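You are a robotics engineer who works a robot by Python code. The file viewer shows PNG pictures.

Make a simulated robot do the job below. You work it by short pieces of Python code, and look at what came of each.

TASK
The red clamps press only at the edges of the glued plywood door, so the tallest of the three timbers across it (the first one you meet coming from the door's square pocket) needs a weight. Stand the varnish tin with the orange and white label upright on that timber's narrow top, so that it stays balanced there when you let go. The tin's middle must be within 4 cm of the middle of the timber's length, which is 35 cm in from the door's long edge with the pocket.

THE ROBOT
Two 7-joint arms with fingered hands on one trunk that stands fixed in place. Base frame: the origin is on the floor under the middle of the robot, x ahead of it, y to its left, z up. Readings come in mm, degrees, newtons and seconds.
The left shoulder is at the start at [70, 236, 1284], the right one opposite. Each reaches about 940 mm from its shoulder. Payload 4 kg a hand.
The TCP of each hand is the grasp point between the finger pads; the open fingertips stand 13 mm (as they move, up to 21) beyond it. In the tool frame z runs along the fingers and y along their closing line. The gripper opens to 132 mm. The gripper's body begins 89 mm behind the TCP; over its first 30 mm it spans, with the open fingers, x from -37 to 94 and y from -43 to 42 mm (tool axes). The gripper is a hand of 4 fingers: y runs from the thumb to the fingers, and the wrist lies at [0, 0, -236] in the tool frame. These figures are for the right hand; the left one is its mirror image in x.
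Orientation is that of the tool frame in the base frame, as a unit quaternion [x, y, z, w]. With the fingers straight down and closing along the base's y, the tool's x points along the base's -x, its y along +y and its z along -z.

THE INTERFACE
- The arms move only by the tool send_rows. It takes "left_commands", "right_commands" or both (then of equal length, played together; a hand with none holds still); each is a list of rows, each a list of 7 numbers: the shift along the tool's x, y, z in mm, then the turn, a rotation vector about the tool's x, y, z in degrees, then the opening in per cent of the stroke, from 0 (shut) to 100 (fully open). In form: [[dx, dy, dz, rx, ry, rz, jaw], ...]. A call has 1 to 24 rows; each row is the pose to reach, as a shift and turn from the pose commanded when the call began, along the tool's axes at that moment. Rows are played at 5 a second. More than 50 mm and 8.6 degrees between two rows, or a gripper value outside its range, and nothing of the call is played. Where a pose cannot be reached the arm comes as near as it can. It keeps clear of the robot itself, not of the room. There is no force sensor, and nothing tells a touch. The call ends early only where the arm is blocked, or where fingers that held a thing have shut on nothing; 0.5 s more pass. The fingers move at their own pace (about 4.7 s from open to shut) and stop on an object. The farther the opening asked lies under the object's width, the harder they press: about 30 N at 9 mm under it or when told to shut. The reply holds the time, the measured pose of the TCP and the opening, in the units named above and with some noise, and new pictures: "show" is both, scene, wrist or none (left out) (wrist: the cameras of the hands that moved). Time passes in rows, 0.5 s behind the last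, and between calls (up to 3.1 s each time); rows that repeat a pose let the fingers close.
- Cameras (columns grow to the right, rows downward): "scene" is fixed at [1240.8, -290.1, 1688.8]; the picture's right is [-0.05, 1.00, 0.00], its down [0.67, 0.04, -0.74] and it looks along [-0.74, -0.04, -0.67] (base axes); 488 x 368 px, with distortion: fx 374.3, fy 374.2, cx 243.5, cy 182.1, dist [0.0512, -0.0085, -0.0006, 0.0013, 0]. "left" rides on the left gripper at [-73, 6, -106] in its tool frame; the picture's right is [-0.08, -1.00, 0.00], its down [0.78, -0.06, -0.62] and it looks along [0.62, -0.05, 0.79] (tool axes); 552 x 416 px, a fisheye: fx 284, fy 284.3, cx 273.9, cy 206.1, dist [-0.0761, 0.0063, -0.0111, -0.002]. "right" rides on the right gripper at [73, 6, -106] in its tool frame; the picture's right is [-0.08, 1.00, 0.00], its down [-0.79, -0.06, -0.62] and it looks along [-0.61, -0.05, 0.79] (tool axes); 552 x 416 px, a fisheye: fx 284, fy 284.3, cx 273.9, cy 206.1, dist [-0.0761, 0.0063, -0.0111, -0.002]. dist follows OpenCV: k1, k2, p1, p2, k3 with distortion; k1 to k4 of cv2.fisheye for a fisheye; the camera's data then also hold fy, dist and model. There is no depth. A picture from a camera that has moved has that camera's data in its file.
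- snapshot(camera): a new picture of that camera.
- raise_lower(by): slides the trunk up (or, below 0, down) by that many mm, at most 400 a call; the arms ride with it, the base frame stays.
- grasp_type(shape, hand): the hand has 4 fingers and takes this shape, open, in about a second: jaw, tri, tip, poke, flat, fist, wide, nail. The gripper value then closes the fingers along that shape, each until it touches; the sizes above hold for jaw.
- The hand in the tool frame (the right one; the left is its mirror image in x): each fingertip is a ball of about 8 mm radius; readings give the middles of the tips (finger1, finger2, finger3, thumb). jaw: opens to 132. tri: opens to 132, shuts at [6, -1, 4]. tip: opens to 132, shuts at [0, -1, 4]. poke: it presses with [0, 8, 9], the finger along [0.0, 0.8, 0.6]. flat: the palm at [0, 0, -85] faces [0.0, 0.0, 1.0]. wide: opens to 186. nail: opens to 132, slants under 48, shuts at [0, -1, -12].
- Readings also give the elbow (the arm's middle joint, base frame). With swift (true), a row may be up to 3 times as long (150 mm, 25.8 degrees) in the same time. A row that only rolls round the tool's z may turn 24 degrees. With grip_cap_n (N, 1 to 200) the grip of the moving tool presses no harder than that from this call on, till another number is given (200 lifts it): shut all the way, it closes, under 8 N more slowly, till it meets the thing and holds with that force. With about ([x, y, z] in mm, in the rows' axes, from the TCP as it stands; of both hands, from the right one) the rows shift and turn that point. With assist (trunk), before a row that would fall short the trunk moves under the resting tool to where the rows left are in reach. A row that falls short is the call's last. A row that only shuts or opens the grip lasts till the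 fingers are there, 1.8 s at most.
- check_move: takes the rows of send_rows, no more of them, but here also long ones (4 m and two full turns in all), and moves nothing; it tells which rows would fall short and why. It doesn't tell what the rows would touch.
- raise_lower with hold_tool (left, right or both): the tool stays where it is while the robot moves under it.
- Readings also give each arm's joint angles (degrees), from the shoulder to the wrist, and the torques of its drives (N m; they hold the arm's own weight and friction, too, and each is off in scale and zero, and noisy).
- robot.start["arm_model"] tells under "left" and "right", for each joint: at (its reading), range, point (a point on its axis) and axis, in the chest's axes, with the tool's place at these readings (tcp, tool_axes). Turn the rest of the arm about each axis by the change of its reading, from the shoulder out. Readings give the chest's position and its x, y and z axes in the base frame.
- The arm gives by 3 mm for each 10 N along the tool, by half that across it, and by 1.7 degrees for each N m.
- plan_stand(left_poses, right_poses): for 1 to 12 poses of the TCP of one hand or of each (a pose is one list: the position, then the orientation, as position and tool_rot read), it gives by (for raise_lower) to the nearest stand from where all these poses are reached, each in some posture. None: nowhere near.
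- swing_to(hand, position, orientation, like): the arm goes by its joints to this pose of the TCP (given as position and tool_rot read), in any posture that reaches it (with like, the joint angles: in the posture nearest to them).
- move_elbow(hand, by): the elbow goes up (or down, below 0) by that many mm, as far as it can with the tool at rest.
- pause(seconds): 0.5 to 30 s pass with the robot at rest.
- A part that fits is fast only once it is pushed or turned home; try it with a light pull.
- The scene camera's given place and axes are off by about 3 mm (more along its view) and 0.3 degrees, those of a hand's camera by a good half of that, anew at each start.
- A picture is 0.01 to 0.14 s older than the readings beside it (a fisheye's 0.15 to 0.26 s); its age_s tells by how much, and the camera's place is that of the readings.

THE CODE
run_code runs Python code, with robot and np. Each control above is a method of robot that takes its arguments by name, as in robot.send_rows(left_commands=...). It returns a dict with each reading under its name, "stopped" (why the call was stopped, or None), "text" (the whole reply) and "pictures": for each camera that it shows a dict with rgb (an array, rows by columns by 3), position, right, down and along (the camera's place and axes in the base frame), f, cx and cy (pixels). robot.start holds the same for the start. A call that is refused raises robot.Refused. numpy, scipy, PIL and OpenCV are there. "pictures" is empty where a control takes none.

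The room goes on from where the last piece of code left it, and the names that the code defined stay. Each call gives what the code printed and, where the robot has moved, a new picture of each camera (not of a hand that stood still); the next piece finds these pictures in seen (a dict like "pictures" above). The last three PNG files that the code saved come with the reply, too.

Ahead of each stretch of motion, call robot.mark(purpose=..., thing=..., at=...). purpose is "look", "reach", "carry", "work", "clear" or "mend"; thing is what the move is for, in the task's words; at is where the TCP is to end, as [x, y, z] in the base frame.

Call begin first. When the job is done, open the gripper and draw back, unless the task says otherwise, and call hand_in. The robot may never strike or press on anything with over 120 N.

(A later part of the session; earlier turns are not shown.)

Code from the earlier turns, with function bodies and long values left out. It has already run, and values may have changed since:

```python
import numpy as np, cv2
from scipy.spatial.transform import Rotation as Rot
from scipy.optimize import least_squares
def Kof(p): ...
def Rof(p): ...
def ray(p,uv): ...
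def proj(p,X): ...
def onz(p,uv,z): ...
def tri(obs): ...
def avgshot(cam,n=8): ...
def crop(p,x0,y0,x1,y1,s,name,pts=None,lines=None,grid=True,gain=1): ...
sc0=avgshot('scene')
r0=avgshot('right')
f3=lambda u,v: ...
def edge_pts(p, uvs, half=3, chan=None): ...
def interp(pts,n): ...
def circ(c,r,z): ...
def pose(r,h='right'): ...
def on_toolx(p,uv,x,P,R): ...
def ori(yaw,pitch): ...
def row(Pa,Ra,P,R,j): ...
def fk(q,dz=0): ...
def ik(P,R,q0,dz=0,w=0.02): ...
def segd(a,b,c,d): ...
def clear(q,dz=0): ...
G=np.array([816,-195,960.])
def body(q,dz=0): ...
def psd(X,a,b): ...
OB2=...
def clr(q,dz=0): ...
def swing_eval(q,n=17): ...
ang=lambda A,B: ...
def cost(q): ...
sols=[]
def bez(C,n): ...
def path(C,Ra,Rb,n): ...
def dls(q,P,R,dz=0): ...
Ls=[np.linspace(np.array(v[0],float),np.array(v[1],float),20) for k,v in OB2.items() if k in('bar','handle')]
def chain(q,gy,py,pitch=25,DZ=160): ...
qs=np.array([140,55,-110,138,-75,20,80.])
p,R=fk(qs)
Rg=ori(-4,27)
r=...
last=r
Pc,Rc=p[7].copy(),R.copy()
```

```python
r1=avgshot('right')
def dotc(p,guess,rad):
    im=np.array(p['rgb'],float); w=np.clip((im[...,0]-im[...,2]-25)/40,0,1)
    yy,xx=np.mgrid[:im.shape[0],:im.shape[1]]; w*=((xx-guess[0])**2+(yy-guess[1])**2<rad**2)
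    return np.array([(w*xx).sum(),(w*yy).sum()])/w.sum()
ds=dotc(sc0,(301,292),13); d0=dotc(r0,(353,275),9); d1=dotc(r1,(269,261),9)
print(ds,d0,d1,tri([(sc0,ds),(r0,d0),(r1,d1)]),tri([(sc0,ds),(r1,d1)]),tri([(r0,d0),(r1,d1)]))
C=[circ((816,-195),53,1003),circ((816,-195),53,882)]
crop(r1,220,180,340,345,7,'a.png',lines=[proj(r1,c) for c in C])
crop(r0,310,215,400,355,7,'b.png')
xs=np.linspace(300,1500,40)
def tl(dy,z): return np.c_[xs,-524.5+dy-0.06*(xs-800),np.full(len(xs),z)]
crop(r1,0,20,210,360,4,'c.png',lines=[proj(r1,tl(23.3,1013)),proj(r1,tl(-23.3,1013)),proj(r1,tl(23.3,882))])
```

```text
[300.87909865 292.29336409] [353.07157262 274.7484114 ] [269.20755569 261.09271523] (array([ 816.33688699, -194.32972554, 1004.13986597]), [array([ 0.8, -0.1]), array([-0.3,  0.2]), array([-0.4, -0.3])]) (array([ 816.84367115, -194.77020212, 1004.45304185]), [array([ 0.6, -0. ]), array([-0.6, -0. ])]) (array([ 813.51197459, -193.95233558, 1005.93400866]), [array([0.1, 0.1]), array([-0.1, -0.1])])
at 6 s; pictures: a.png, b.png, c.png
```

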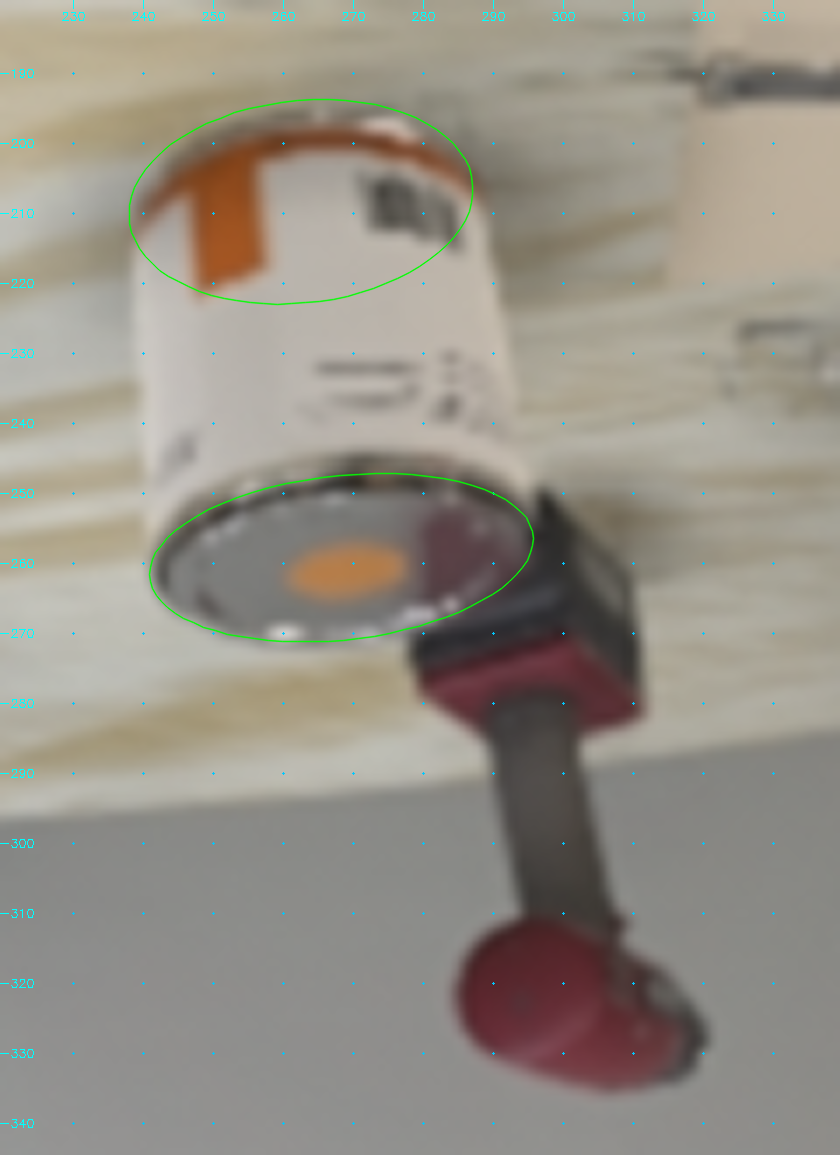

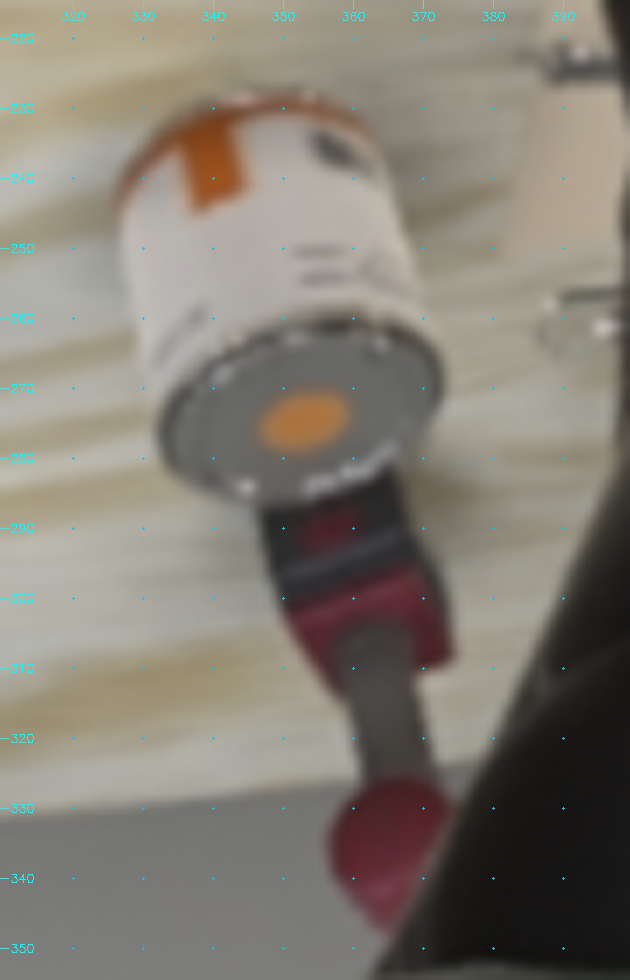

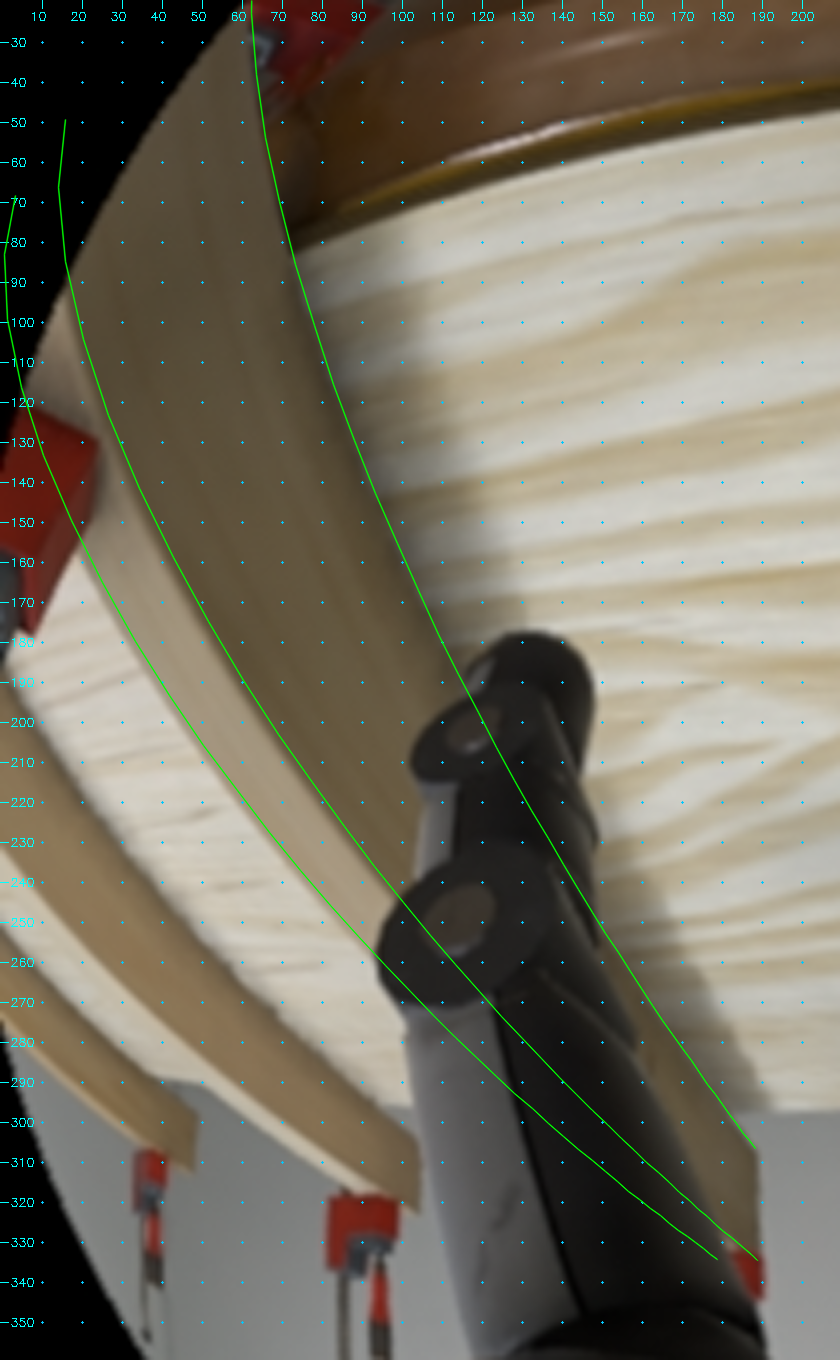

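```python
print('drill corner',tri([(r0,(370,596*0+295.5)),(r1,(300.5,270.5))]),tri([(r0,(350.5,303)),(r1,(279.5,277.5))]))
def rows_to(Pp,Rr,j): return [row(Pc,Rc,p,r,j) for p,r in zip(Pp,Rr)]
def go(Pp,Rr,j,**kw):
    global Pc,Rc,last
    js=np.broadcast_to(j,len(Pp))
    r=robot.send_rows(right_commands=[row(Pc,Rc,p,R,jj) for p,R,jj in zip(Pp,Rr,js)],**kw)
    Pc,Rc=np.array(Pp[-1],float),np.array(Rr[-1]); last=r
    P,R=pose(r)
    print('stopped',r['stopped'],'t',r['t'],'pos',P,'err',(P-Pc).round(1),'rot err',Rot.from_matrix(R@Rc.T).as_rotvec(degrees=True).round(2))
    for k in ('right_gripper_width','right_fingertips','right_joint angles','right_joint torques','right_elbow','chest position','trunk travel left (down, up)'): print(k,r[k])
    return r
Rg=ori(-3,24); TIN=np.array([815.,-194]); G=np.array([819,-194.2,961.]); pre=G-112*Rg[:,2]
Pp,Rr=path([Pc,pre-80*Rg[:,2],pre],Rc,Rg,13)
chk=robot.check_move(right_commands=rows_to(Pp,Rr,100)+[row(Pc,Rc,G,Rg,100)])['text'];print(chk)
q=np.array(last['right_joint angles']);Cs=[]
for p,r in zip(Pp,Rr):
    q,e=dls(q,p,r);Cs.append(clr(q)[0])
print(dict(zip(OB2,np.min(Cs,0).round())))
if 'short' not in chk:
    robot.mark(purpose='reach',thing='varnish tin with the orange and white label',at=[float(x) for x in G.round()])
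    go(Pp,Rr,100)
```

```text
drill corner (array([ 989.45847981, -107.32071735,  961.77338269]), [array([-0.7, -0.4]), array([0.9, 0.5])]) (array([1033.48973712, -161.70625461,  955.66269664]), [array([-0., -0.]), array([0., 0.])])
every row is in reach
right fingertips at the last pose, as now bent (base frame): [[818.0, -120.0, 938.0], [827.0, -121.0, 959.0], [837.0, -121.0, 980.0], [819.0, -269.0, 959.0]]
{'bar': np.float64(72.0), 'handle': np.float64(76.0), 'lthumb': np.float64(57.0), 'lhand': np.float64(107.0), 'lfore': np.float64(155.0), 'tin': np.float64(52.0), 'timber': np.float64(212.0), 'torso': np.float64(31.0)}
stopped None t 9.1 pos [ 716.  -188.  1006.5] err [-0.8  0.8 -0.1] rot err [-0.13  0.09 -0.37]
right_gripper_width 132.0
right_fingertips [[23.1, 73.5, 5.1], [0.4, 74.0, 4.8], [-23.2, 74.9, 4.7], [-0.3, -75.3, 4.4]]
right_joint angles [100.2, 37.4, -127.6, 107.5, -19.4, -60.3, 47.1]
right_joint torques [15.87, -0.07, 7.28, -0.62, 0.84, -0.5, 0.01]
right_elbow [360.8, -426.3, 1318.3]
chest position [4.6, -1.2, 1283.4]
trunk travel left (down, up) [-763.0, 177.0]
at 9 s; pictures: scene, right
```

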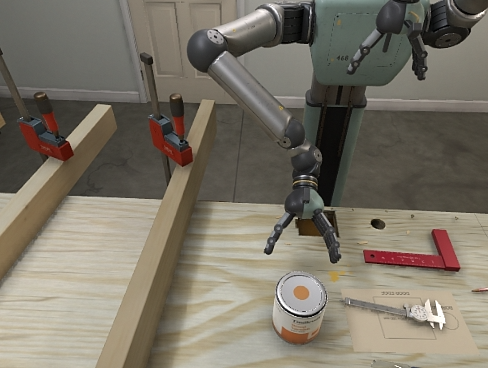

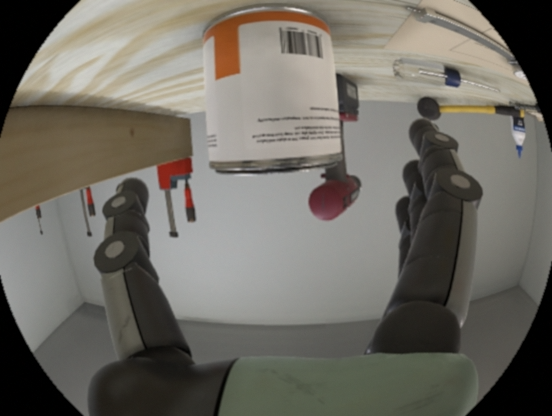

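```python
r2=avgshot('right'); sc2=avgshot('scene'); print(r2['position'])
eL,_=edge_pts(r2,interp([(203,50),(204,100),(208,150)],12)); eR,_=edge_pts(r2,interp([(332,45),(337,100),(341,145)],12))
az=lambda p,u:np.degrees(np.arctan2(ray(p,u)[:,1],ray(p,u)[:,0]))
aL,aR=az(r2,eL),az(r2,eR);print(aL.round(2),aR.round(2))
am=np.radians((np.median(aL)+np.median(aR))/2); ah=np.radians((np.median(aR)-np.median(aL))/2)
D=(815-r2['position'][0])/np.cos(am); print('y',r2['position'][1]+D*np.sin(am),'radius',D*np.sin(ah))
u=np.linspace(8,150,20); g=np.c_[u,np.polyval(np.polyfit([0,80,157],[221,188,165],2),u)]
eT,_=edge_pts(r2,g); d=ray(r2,eT); o=r2['position']
t=((-501.3-0.06*(o[0]-800))-o[1])/(d[:,1]+0.06*d[:,0]); print((o+d*t[:,None]).round(1))
C=[circ((815,-194),53.3,1005),circ((815,-194),53.3,883)]
crop(r2,180,0,370,190,6,'a.png',lines=[proj(r2,c) for c in C],pts=np.r_[eL,eR])
crop(r2,0,80,210,250,6,'b.png',pts=eT,lines=[proj(r2,tl(23.3,882)[12:])])
P,R=pose(last); tips=P+np.array(last['right_fingertips'])@R.T
crop(sc2,250,190,360,290,9,'c.png',pts=proj(sc2,tips))
```

```text
[ 589.9 -173.7  985.1]
[-18.53 -18.56 -18.49 -18.53 -18.53 -18.18 -18.37 -18.47 -18.47 -18.52
 -18.71 -18.53] [8.32 8.37 8.36 8.34 8.35 8.36 8.31 8.28 8.31 8.28 8.23 8.29]
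y -193.7984856904979 radius 52.44349564682619
[[ 738.  -497.6 1020.3]
 [ 754.3 -498.6 1020.3]
 [ 770.4 -499.5 1020.2]
 [ 786.8 -500.5 1020.1]
 [ 803.2 -501.5 1019.5]
 [ 820.5 -502.5 1020.1]
 [ 838.  -503.6 1019.9]
 [ 856.1 -504.7 1019.8]
 [ 875.1 -505.8 1020. ]
 [ 894.8 -507.  1019.8]
 [ 915.3 -508.2 1018.9]
 [ 937.4 -509.5 1019.8]
 [ 960.7 -510.9 1020.2]
 [ 985.3 -512.4 1020.2]
 [1011.6 -514.  1020.2]
 [1039.9 -515.7 1020.4]
 [1070.5 -517.5 1020.5]
 [1103.5 -519.5 1020.2]
 [1139.6 -521.7 1020.5]
 [1179.3 -524.1 1020.6]]
at 9 s; pictures: a.png, b.png, c.png
```

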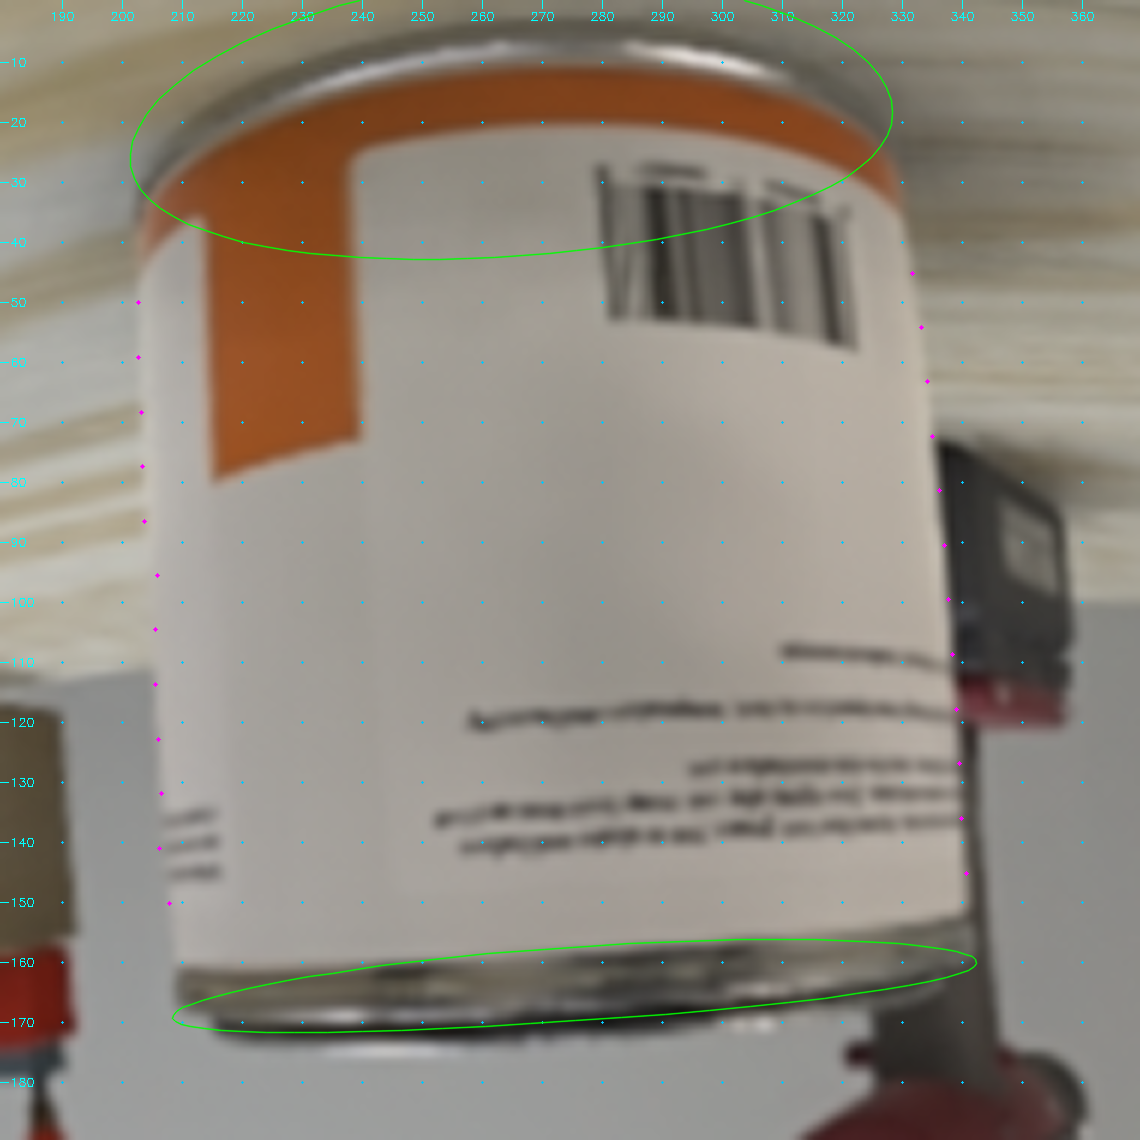

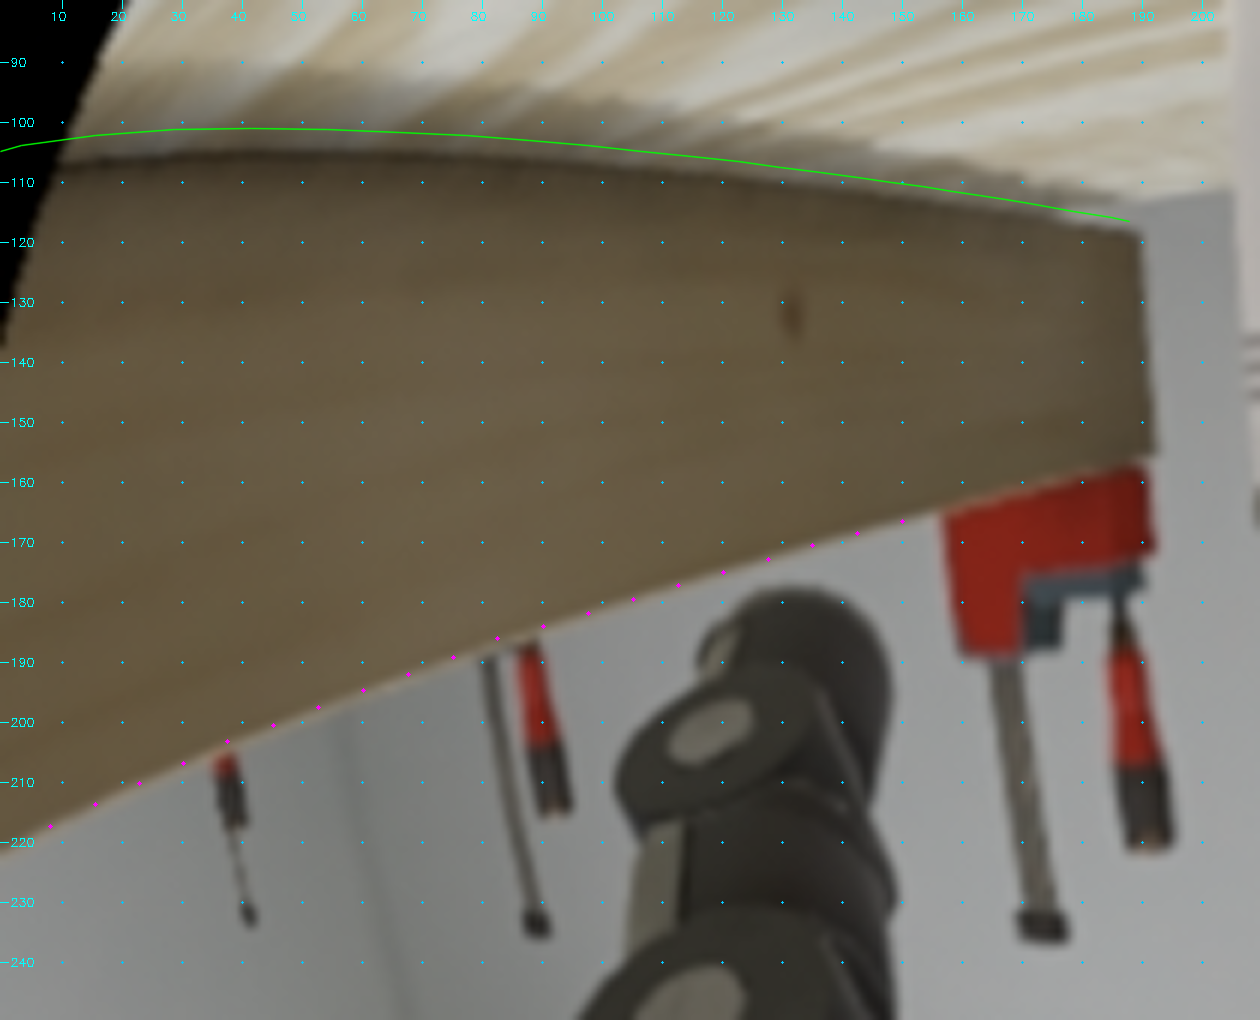

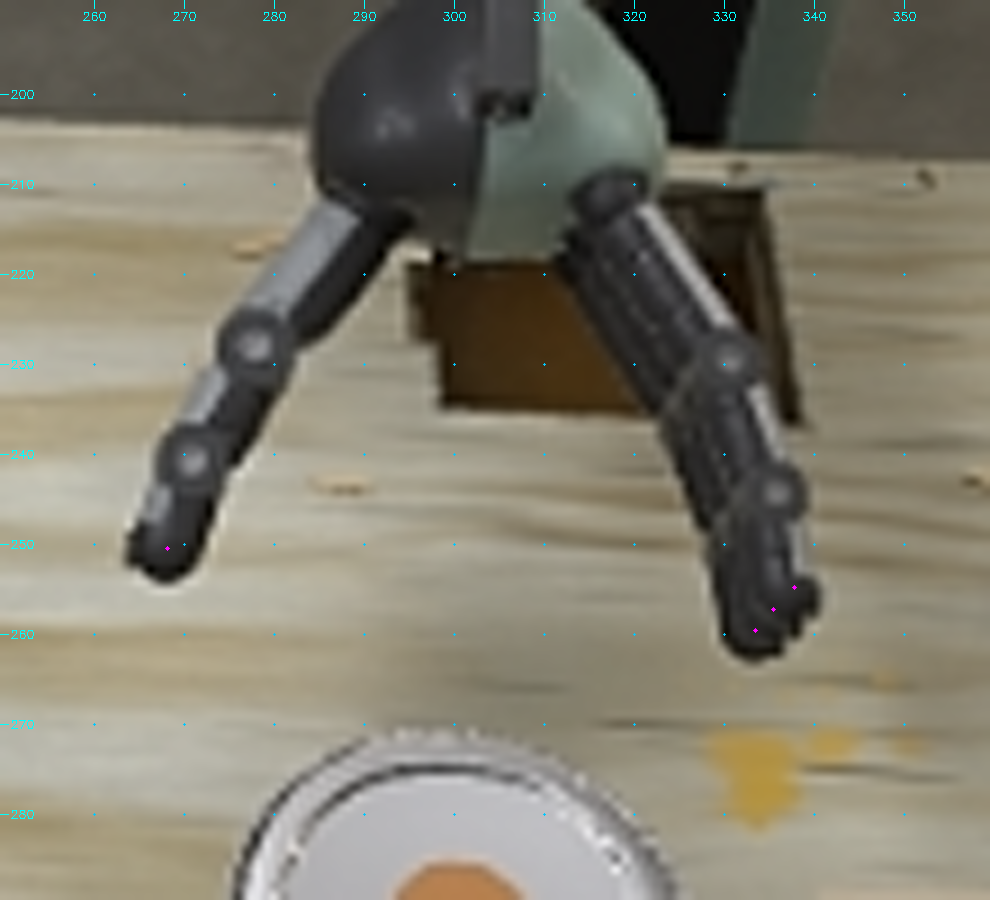

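```python
g=np.c_[u[1:],np.polyval(np.polyfit([12,80,150],[107,105.5,113],2),u[1:])]
eB,_=edge_pts(r2,g); d=ray(r2,eB); t=((-501.3-0.06*(o[0]-800))-o[1])/(d[:,1]+0.06*d[:,0]); print('timber foot z',(o+d*t[:,None])[:,2].round(1))
G=np.array([818.5,-193.5,963.])
robot.mark(purpose='reach',thing='varnish tin with the orange and white label',at=[float(x) for x in G.round()])
Pp,Rr=path([Pc,G],Rc,Rg,6)
go(np.r_[Pp,[G]],np.r_[Rr,[Rg]],[100]*6+[0]); grasp=last
```

```text
timber foot z [887.  887.5 886.9 887.1 887.2 887.1 886.9 886.8 886.9 887.  886.8 886.9
 887.1 886.9 886.6 887.1 886.8 886.5 887. ]
stopped None t 12.6 pos [ 819.3 -192.3  962.6] err [ 0.8  1.2 -0.4] rot err [ 0.06  0.02 -0.24]
right_gripper_width 96.4
right_fingertips [[22.8, 55.5, 5.3], [-0.1, 55.2, 5.4], [-23.1, 55.0, 4.9], [0.0, -60.1, 4.7]]
right_joint angles [89.6, 29.7, -123.2, 81.1, -9.3, -46.4, 36.3]
right_joint torques [17.95, -0.27, 7.75, -1.96, 1.03, -0.45, 0.03]
right_elbow [384.8, -384.3, 1264.3]
chest position [6.2, -1.2, 1283.6]
trunk travel left (down, up) [-763.0, 177.0]
at 13 s; pictures: scene, right
```

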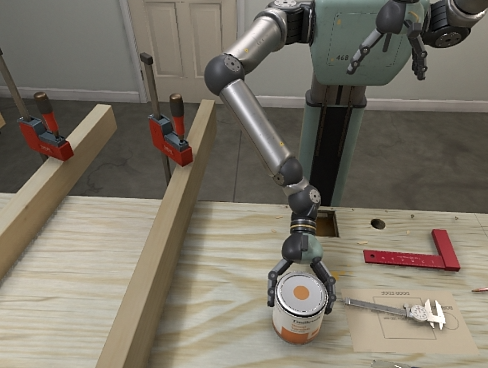

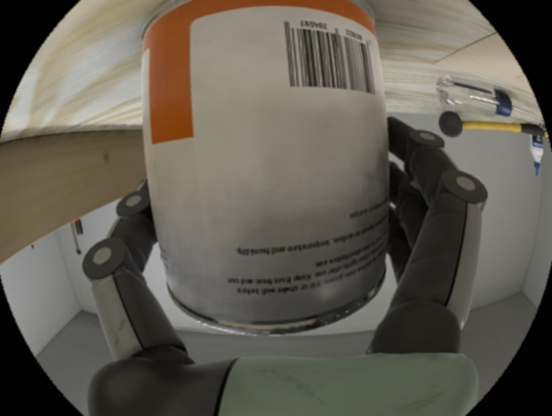

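```python
r3=avgshot('right'); sc3=avgshot('scene')
s=robot.snapshot(camera='right'); print(s['text'])
print(dotc(sc3,(301,292),13),ds)
P,R=pose(last); tips=P+np.array(last['right_fingertips'])@R.T
crop(sc3,250,240,350,355,9,'a.png',pts=proj(sc3,tips))
C=[circ((815,-194),52.5,1004),circ((815,-194),52.5,887)]
crop(r3,60,0,510,400,2,'b.png',lines=[proj(r3,c) for c in C],pts=proj(r3,tips),grid=False,gain=1.3)
```

```text
taken
[300.90584502 292.26353411] [300.87909865 292.29336409]
at 14 s; pictures: a.png, b.png
```

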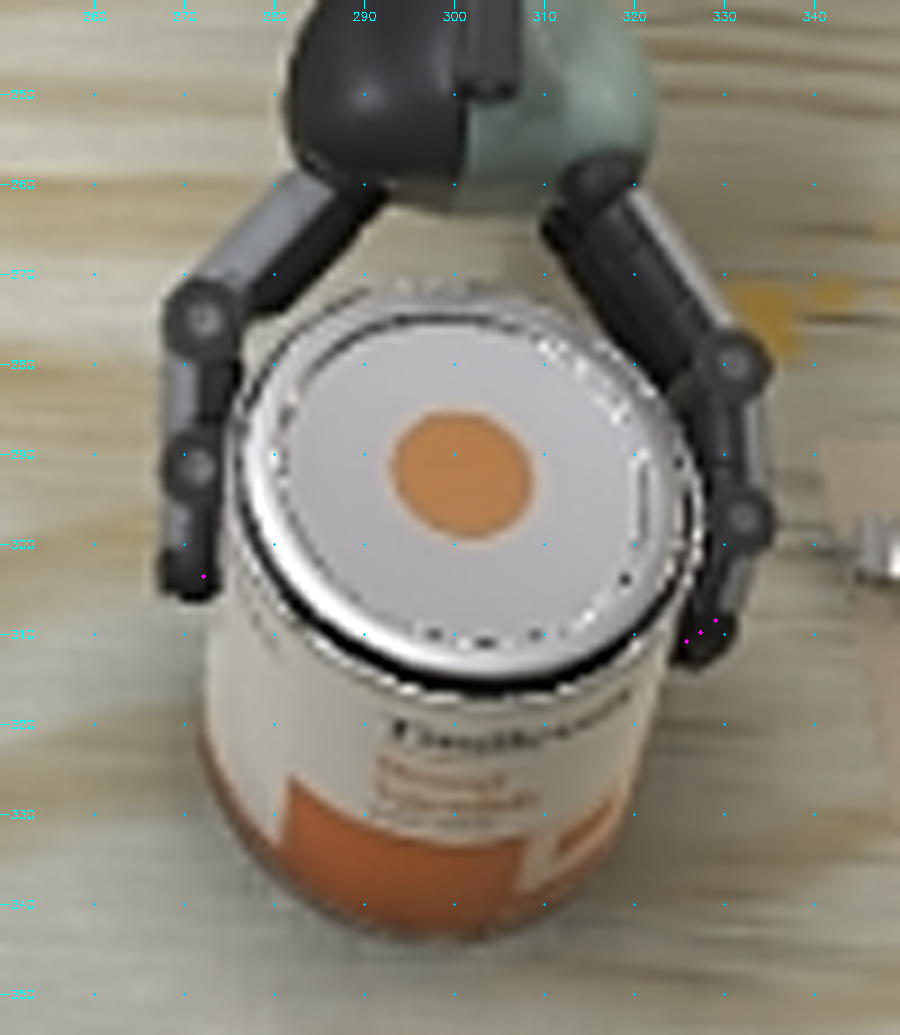

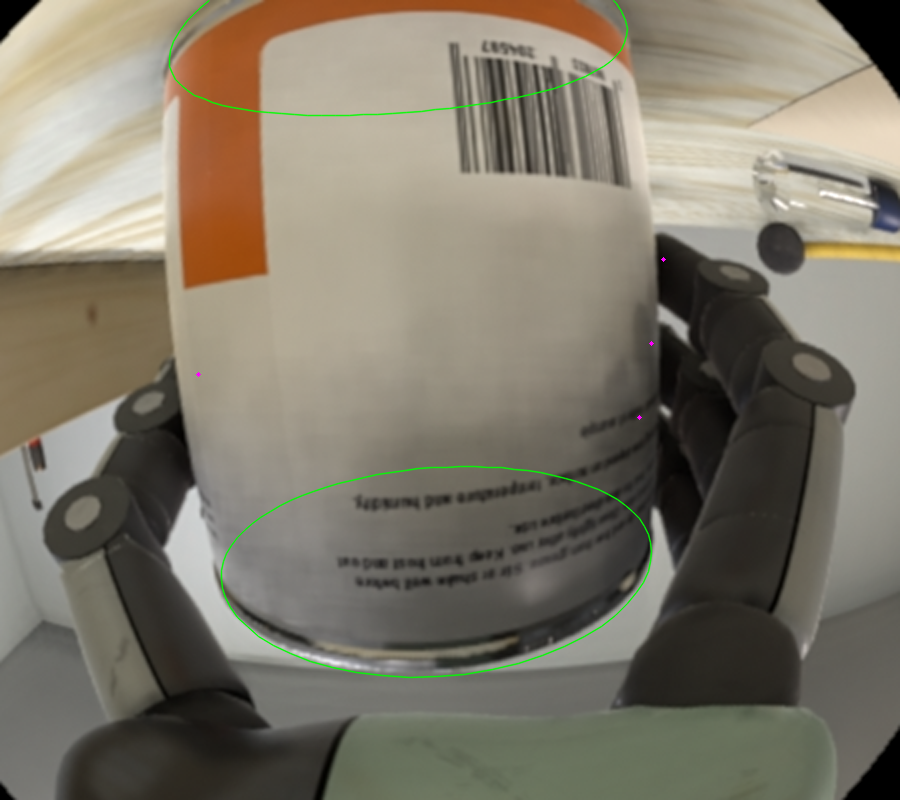

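```python
robot.mark(purpose='carry',thing='varnish tin with the orange and white label',at=[818.5,-193.5,1128.0])
r=robot.raise_lower(by=165); print(r['text']); last=r
```

```text
t: 16.1
left_position: [412.3, -15.0, 1462.5]
left_tool_rot: [0.0, 1.0, 0.001, -0.002]
left_gripper_width: 131.6
left_shape: jaw
left_fingertips: [[-23.0, 74.0, 4.8], [0.3, 73.7, 4.8], [23.4, 73.5, 4.6], [-0.4, -75.2, 4.0]]
left_joint angles: [147.1, 7.7, -101.9, 94.1, -83.7, 56.0, -96.7]
left_joint torques: [14.91, 5.04, 4.13, -4.74, -0.05, -0.03, -0.11]
left_elbow: [265.0, 250.1, 1736.7]
right_position: [819.6, -194.4, 1126.5]
right_tool_rot: [0.023, 0.839, -0.014, 0.543]
right_gripper_width: 95.4
right_shape: jaw
right_fingertips: [[22.8, 55.5, 5.3], [-0.2, 55.9, 4.8], [-23.1, 55.0, 4.9], [0.0, -60.1, 4.7]]
right_joint angles: [90.0, 29.9, -123.5, 81.7, -9.1, -46.5, 36.3]
right_joint torques: [24.56, 0.21, 11.06, -3.87, 2.38, -1.71, 0.03]
right_elbow: [383.8, -386.5, 1432.6]
trunk travel left (down, up): [-928.0, 12.0]
chest position: [7.0, -1.8, 1448.0]
chest axes: [[1.0, 0.0, -0.0056], [0.0, 1.0, 0.0013], [0.0056, -0.0013, 1.0]]
at 16 s; pictures: scene, right, left
```

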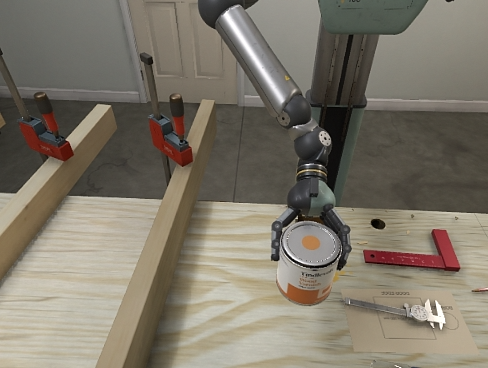

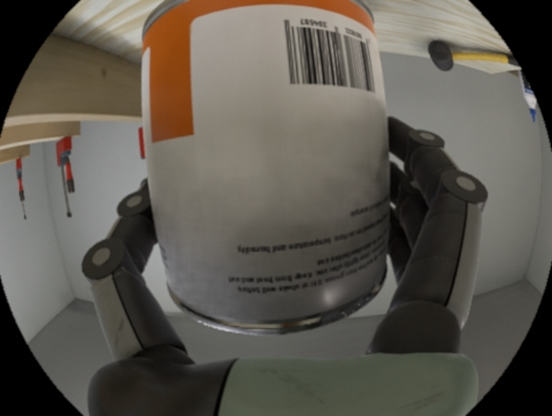

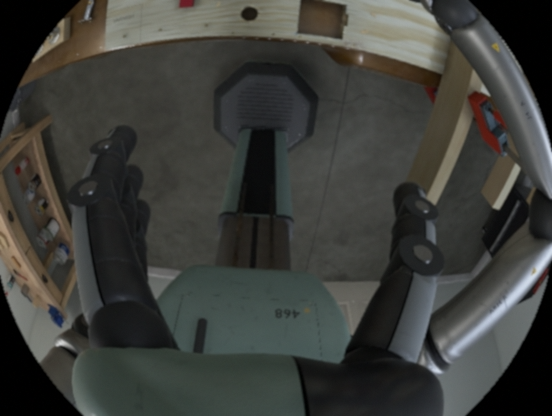

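```python
r4=avgshot('right'); sc4=avgshot('scene'); l4=avgshot('left')
def sil(p):
    L,_=edge_pts(p,interp([(142,55),(143,110),(148,175)],14)); Rr_,_=edge_pts(p,interp([(377,35),(383,75),(387,110)],10)); return L,Rr_
L3,R3=sil(r3)
def res(x):
    out=[]
    for p,U in ((r2,eL),(r2,eR),(r3,L3),(r3,R3)):
        d=ray(p,U)[:,:2]; d/=np.linalg.norm(d,axis=1)[:,None]; v=x[:2]-p['position'][:2]
        out+=list(np.abs(d[:,0]*v[1]-d[:,1]*v[0])-x[2])
    return out
s=least_squares(res,[815,-194,52.5],loss='soft_l1',f_scale=.3); print(s.x,np.std(s.fun))
g3=cv2.cvtColor(r3['rgb'].astype(np.uint8),cv2.COLOR_RGB2GRAY)
mask=np.zeros_like(g3); mask[10:310,165:370]=255
F=cv2.goodFeaturesToTrack(g3,14,.03,25,mask=mask)
def slip(p):
    F2,st,_=cv2.calcOpticalFlowPyrLK(g3,cv2.cvtColor(np.array(p['rgb']).astype(np.uint8),cv2.COLOR_RGB2GRAY),F,None); return np.c_[F[:,0],(F2-F)[:,0]].round(1)
print(slip(r4))
Pg,Rgm=pose(grasp); TINc=s.x[:2]; Bt=Rgm.T@(np.r_[TINc,887]-Pg); Ut=Rgm.T@[0,0,1.]; print('bottom in tool',Bt,Ut)
P,R=pose(last); print('bottom now',P+R@Bt,'up',R@Ut)
top=P+R@(Bt+117*Ut); print('dot pred',proj(sc4,top),'seen',dotc(sc4,(311,243),14),' at grasp pred',proj(sc4,np.r_[TINc,1004]),ds)
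Pc=G+[0,0,165]; Rc=Rg
Rp=ori(-36,24); TGT=np.array([798,-522.3,1020.]); T=TGT-Rp@Bt; print('T',T)
Pp,Rr=path([Pc,[815,-360,1135],T+[0,0,22]],Rc,Rp,15)
print(robot.check_move(right_commands=rows_to(Pp,Rr,0)+[row(Pc,Rc,T,Rp,0)])['text'])
q=np.array(last['right_joint angles']);Cs=[]
for p,r in zip(np.r_[Pp,[T]],np.r_[Rr,[Rp]]):
    q,e=dls(q,p,r,165);Cs.append(clr(q,165)[0])
print(q.round(),dict(zip(OB2,np.min(Cs,0).round())))
```

```text
[ 816.06083118 -194.16185168   52.62665561] 0.5606185689745442
[[ 3.27e+02  3.30e+01 -4.00e-01 -1.20e+00]
 [ 3.34e+02  8.60e+01 -3.00e-01 -2.40e+00]
 [ 3.61e+02  4.40e+01 -7.00e-01 -1.30e+00]
 [ 2.92e+02  2.80e+01 -1.00e-01 -7.00e-01]
 [ 2.98e+02  8.50e+01 -2.00e-01 -2.50e+00]
 [ 2.71e+02  2.83e+02  1.00e-01 -1.80e+00]
 [ 3.68e+02  9.10e+01 -9.00e-01 -2.50e+00]
 [ 2.84e+02  2.49e+02  2.00e-01 -2.30e+00]
 [ 1.92e+02  1.36e+02  2.00e-01 -2.10e+00]
 [ 3.17e+02  2.41e+02 -3.00e-01 -2.10e+00]
 [ 3.10e+02  2.75e+02  4.00e-01 -1.90e+00]
 [ 2.39e+02  2.48e+02 -7.00e-01 -2.20e+00]
 [ 2.35e+02  2.80e+02 -2.00e-01 -1.70e+00]
 [ 3.52e+02  2.35e+02  4.00e-01 -2.00e+00]]
bottom in tool [70.32439652 -2.1157665  27.91633022] [-0.91339475  0.00097299 -0.40707381]
bottom now [ 816.15821222 -196.22076655 1050.90795272] up [ 2.74901655e-03 -6.62681075e-04  9.99996002e-01]
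dot pred [310.05183731 241.31411375] seen [310.45274978 242.26504342]  at grasp pred [301.73302864 292.0874507 ] [300.87909865 292.29336409]
T [ 801.75211292 -522.4108384  1095.59912744]
every row is in reach
right fingertips at the last pose, as now bent (base frame): [[831.0, -474.0, 1073.0], [839.0, -480.0, 1094.0], [846.0, -486.0, 1115.0], [770.0, -573.0, 1094.0]]
[  83.   42. -119.   62.  -17.  -45.   46.] {'bar': np.float64(87.0), 'handle': np.float64(56.0), 'lthumb': np.float64(148.0), 'lhand': np.float64(188.0), 'lfore': np.float64(228.0), 'tin': np.float64(52.0), 'timber': np.float64(50.0), 'torso': np.float64(31.0)}
at 16 s; pictures: scene
```

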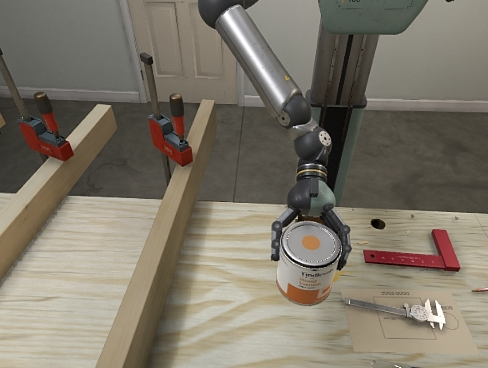

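```python
Rp=ori(-40,24); T=TGT-Rp@Bt
robot.mark(purpose='carry',thing='varnish tin onto the middle of the tallest timber',at=[float(x) for x in T.round()])
Pp,Rr=path([Pc,[812,-370,1138],T+[0,0,20]],Rc,Rp,15)
go(Pp,Rr,0)
P,R=pose(last); print('bottom now',P+R@Bt,'up',R@Ut)
```

```text
stopped None t 20.3 pos [ 801.1 -525.4 1116.5] err [-0.6 -2.7  0.9] rot err [0.17 0.35 0.01]
right_gripper_width 95.4
right_fingertips [[22.8, 55.5, 5.3], [-0.2, 55.9, 4.8], [-23.1, 55.0, 4.9], [0.0, -60.1, 4.7]]
right_joint angles [83.3, 43.7, -113.8, 65.0, -23.6, -49.8, 47.6]
right_joint torques [24.19, 1.15, 9.22, -4.74, 1.97, -2.11, -0.01]
right_elbow [335.5, -456.4, 1404.7]
chest position [7.8, -3.3, 1449.8]
trunk travel left (down, up) [-928.0, 12.0]
bottom now [ 796.90085996 -524.80795723 1040.92662232] up [ 0.00647926 -0.00192873  0.99997715]
at 20 s; pictures: scene, right
```

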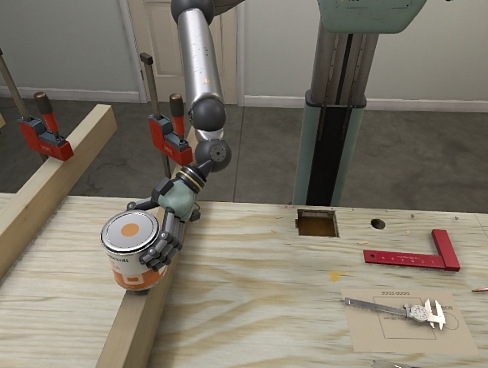

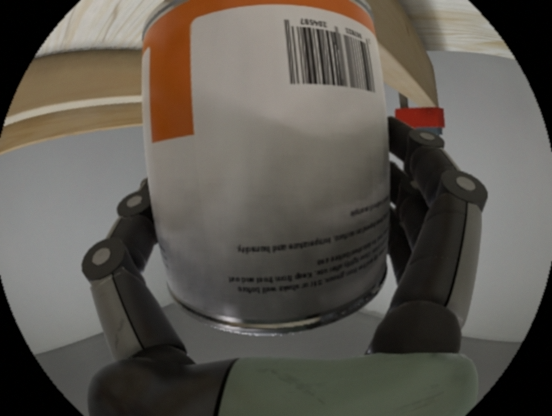

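```python
r5=avgshot('right'); sc5=avgshot('scene')
print(slip(r5)[:,2:].T)
P,R=pose(last); B=P+R@Bt; top=P+R@(Bt+117*Ut)
d5=dotc(sc5,(130,229),14); print('dot pred',proj(sc5,top),'seen',d5,onz(sc5,d5,top[2]-.6),'start dot on z',onz(sc0,ds,1004))
C=[circ(B,52.6,B[2]),circ(top,52.6,top[2]-1)]
xs=np.linspace(500,1500,80)
def tl(dy,z): return np.c_[xs,-522.5+dy-0.06*(xs-800),np.full(len(xs),z)]
crop(sc5,80,180,210,330,7,'a.png',lines=[proj(sc5,c) for c in C]+[proj(sc5,tl(d,1020)[:40]) for d in(-23.2,23.2)],pts=proj(sc5,top))
crop(r5,340,0,490,150,7,'b.png',lines=[proj(r5,tl(d,1020)[20:]) for d in(-23.2,23.2)],gain=1.3)
```

```text
[[ -0.4  -0.4  -0.8   0.1  -0.1 -18.7  -0.7   0.1  -0.2 -15.3   0.6  -0.3
  -18.9  -0.1]
 [ -1.2  -2.8  -1.4  -0.2  -3.6  -1.5  -2.8  -2.4  -2.6   0.4  -2.2  -2.2
    5.9  -2.2]]
dot pred [129.64582277 229.06621346] seen [129.5749494  229.51342847] [ 798.22781446 -525.12587035 1157.32394879] start dot on z [ 816.63908415 -195.93172471 1004.        ]
at 20 s; pictures: a.png, b.png
```

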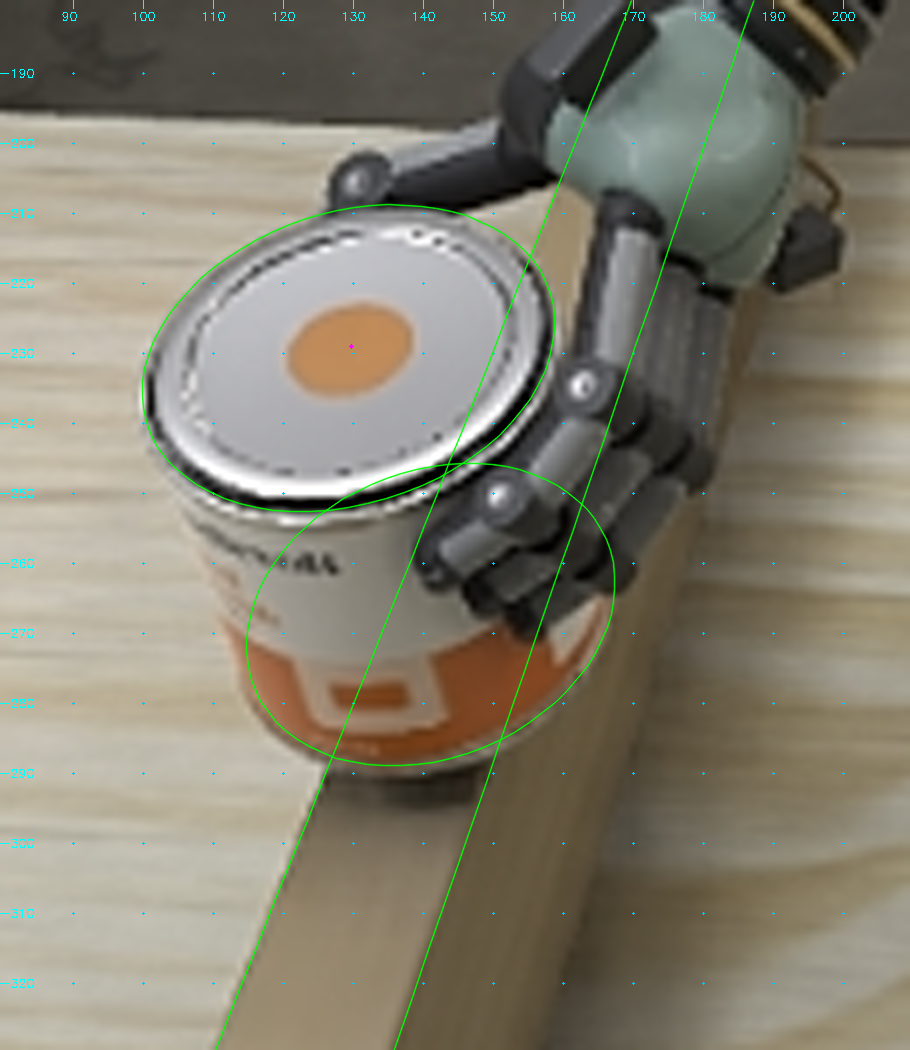

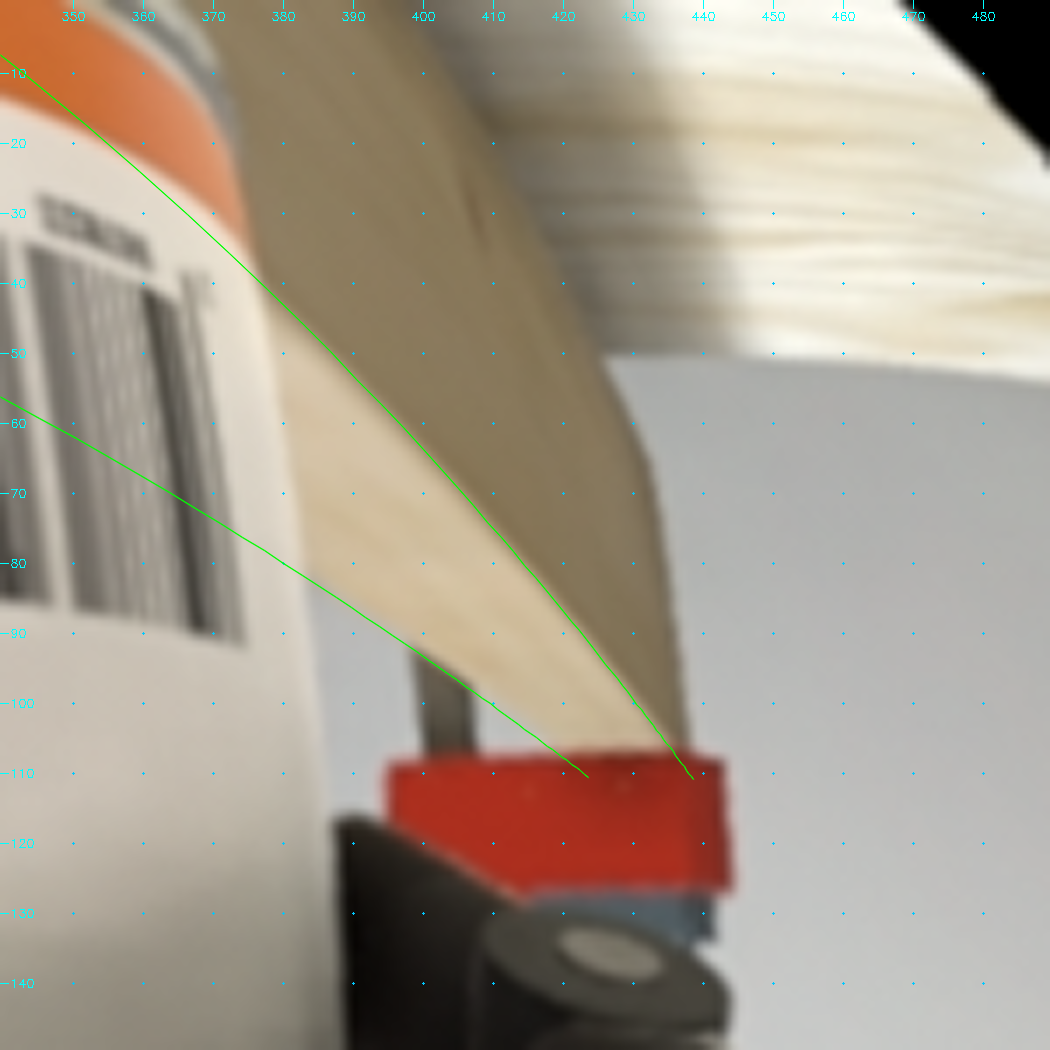

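```python
T2=Pc+[0.5,2.2,-21.5]
robot.mark(purpose='carry',thing='varnish tin onto the middle of the tallest timber',at=[float(x) for x in T2.round()])
fr=np.array([.2,.48,.72,.86,.94,1.0]); fxy=np.array([.3,.7,1,1,1,1])
Pp=Pc+(T2-Pc)*np.c_[fxy,fxy,fr]
go(Pp,[Rp]*6,0)
P,R=pose(last); print('bottom now',P+R@Bt,'up',R@Ut)
r6=avgshot('right',4); print(slip(r6)[:,2:].T)
```

```text
stopped None t 21.7 pos [ 803.5 -520.8 1098.2] err [ 1.3 -0.3  4.1] rot err [0.17 0.08 0.07]
right_gripper_width 95.4
right_fingertips [[22.8, 55.5, 5.3], [-0.2, 55.9, 4.8], [-23.1, 55.0, 4.9], [0.0, -60.1, 4.7]]
right_joint angles [81.0, 41.9, -114.0, 62.5, -21.5, -49.6, 47.6]
right_joint torques [18.78, 1.18, 6.76, -3.09, 1.14, -0.89, -0.03]
right_elbow [344.0, -446.1, 1391.6]
chest position [6.1, -2.8, 1450.0]
trunk travel left (down, up) [-928.0, 12.0]
bottom now [ 799.65925936 -520.2081979  1022.60755866] up [ 0.00173054 -0.00198385  0.99999653]
[[ -0.1  -0.2  -0.3   0.4   0.1 -32.9  -0.2 -21.6   0.2 -26.7   0.6  -0.6
  -36.8  -0.8]
 [ -0.5  -1.7  -0.7   0.4  -2.4  -0.7  -1.7   0.5  -1.3   2.9  -1.3  -1.4
    3.8  -1.1]]
at 22 s; pictures: scene, right
```

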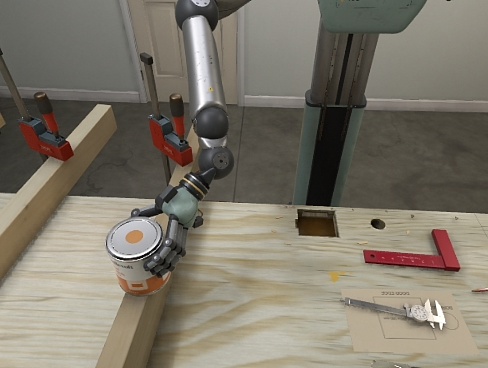

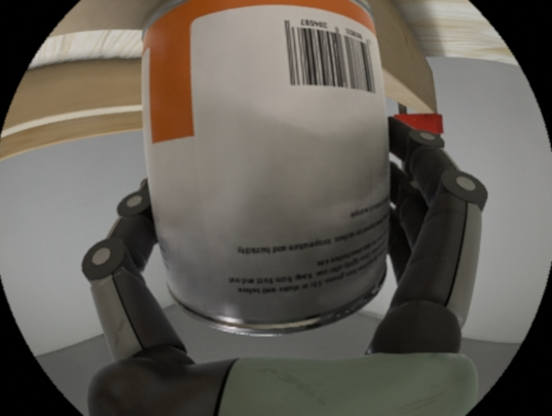

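```python
sc6=avgshot('scene',4); d6=dotc(sc6,(135,237),14)
END=Pc-165*Rp[:,2]+[10,20,15]
robot.mark(purpose='clear',thing='varnish tin standing on the timber',at=[float(x) for x in END.round()])
go([Pc],[Rc],100)
sc7=avgshot('scene',4); print(d6,dotc(sc7,(135,237),14))
Pp,Rr=path([Pc,Pc-110*Rp[:,2],END],Rc,Rp,8)
print(robot.check_move(right_commands=rows_to(Pp,Rr,100))['text'])
q=np.array(last['right_joint angles']);Cs=[]
for p,r in zip(Pp,Rr):
    q,e=dls(q,p,r,165);Cs.append(clr(q,165)[0])
print(q.round(),dict(zip(OB2,np.min(Cs,0).round())))
```

```text
stopped None t 24.1 pos [ 803.5 -519.  1095.4] err [1.3 1.5 1.3] rot err [0.2  0.34 0.15]
right_gripper_width 131.6
right_fingertips [[23.8, 74.3, 5.0], [0.0, 74.3, 4.4], [-22.6, 74.1, 5.0], [0.2, -76.6, 2.9]]
right_joint angles [80.6, 41.5, -114.1, 61.7, -21.3, -49.3, 47.5]
right_joint torques [17.67, 1.72, 6.52, -3.2, 0.79, -0.73, 0.04]
right_elbow [341.4, -444.8, 1390.0]
chest position [5.6, -2.0, 1449.7]
trunk travel left (down, up) [-928.0, 12.0]
[133.88609524 236.2515671 ] [133.75276958 236.20597326]
every row is in reach
right fingertips at the last pose, as now bent (base frame): [[741.0, -344.0, 1153.0], [748.0, -350.0, 1174.0], [755.0, -356.0, 1195.0], [651.0, -464.0, 1175.0]]
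[ 71.  49. -81.  96. -65. -78.  68.] {'bar': np.float64(56.0), 'handle': np.float64(61.0), 'lthumb': np.float64(153.0), 'lhand': np.float64(206.0), 'lfore': np.float64(252.0), 'tin': np.float64(165.0), 'timber': np.float64(64.0), 'torso': np.float64(31.0)}
at 24 s; pictures: scene, right
```

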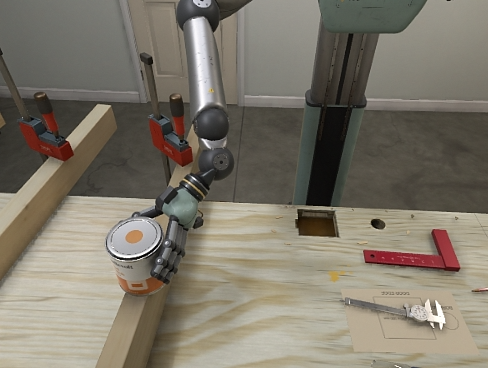

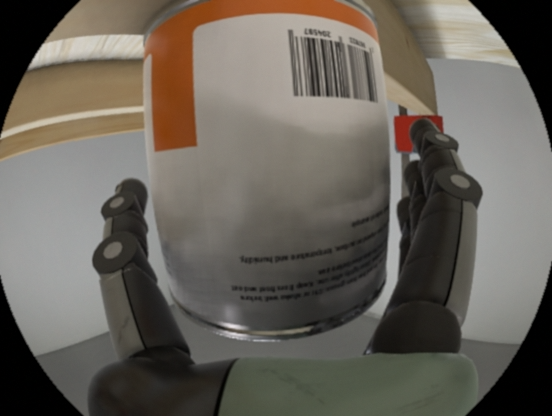

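```python
END=Pc-150*Rp[:,2]+[8,18,35]
Pp,Rr=path([Pc,Pc-110*Rp[:,2],END],Rc,Rp,8)
q=np.array(last['right_joint angles']);Cs=[]
for p,r in zip(Pp,Rr):
    q,e=dls(q,p,r,165);Cs.append(clr(q,165)[0])
print(dict(zip(OB2,np.min(Cs,0).round())), np.array(rows_to(Pp,Rr,100))[:,:3].round())
chk=robot.check_move(right_commands=rows_to(Pp,Rr,100))['text']
if 'short' not in chk and np.min(Cs,0)[:2].min()>50:
    robot.mark(purpose='clear',thing='varnish tin standing on the timber',at=[float(x) for x in END.round()])
    go(Pp,Rr,100)
```

```text
{'bar': np.float64(63.0), 'handle': np.float64(61.0), 'lthumb': np.float64(166.0), 'lhand': np.float64(213.0), 'lfore': np.float64(252.0), 'tin': np.float64(175.0), 'timber': np.float64(64.0), 'torso': np.float64(31.0)} [[  -0.    0.  -13.]
 [  -1.    0.  -33.]
 [  -2.    2.  -59.]
 [  -6.    4.  -87.]
 [ -11.    7. -115.]
 [ -18.   11. -139.]
 [ -25.   16. -158.]
 [ -30.   19. -169.]]
stopped None t 26.1 pos [ 705.9 -412.3 1190.2] err [0.6 2.1 0.1] rot err [0.11 0.27 0.27]
right_gripper_width 131.6
right_fingertips [[23.8, 74.3, 5.0], [0.0, 74.3, 4.4], [-22.6, 74.1, 5.0], [0.2, -76.6, 2.9]]
right_joint angles [75.2, 49.4, -83.7, 95.7, -68.6, -75.1, 71.2]
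right_joint torques [14.94, 2.19, 8.11, 1.22, 0.28, -0.86, 0.01]
right_elbow [309.0, -480.2, 1389.6]
chest position [4.8, -0.7, 1448.4]
trunk travel left (down, up) [-928.0, 12.0]
at 26 s; pictures: scene, right
```

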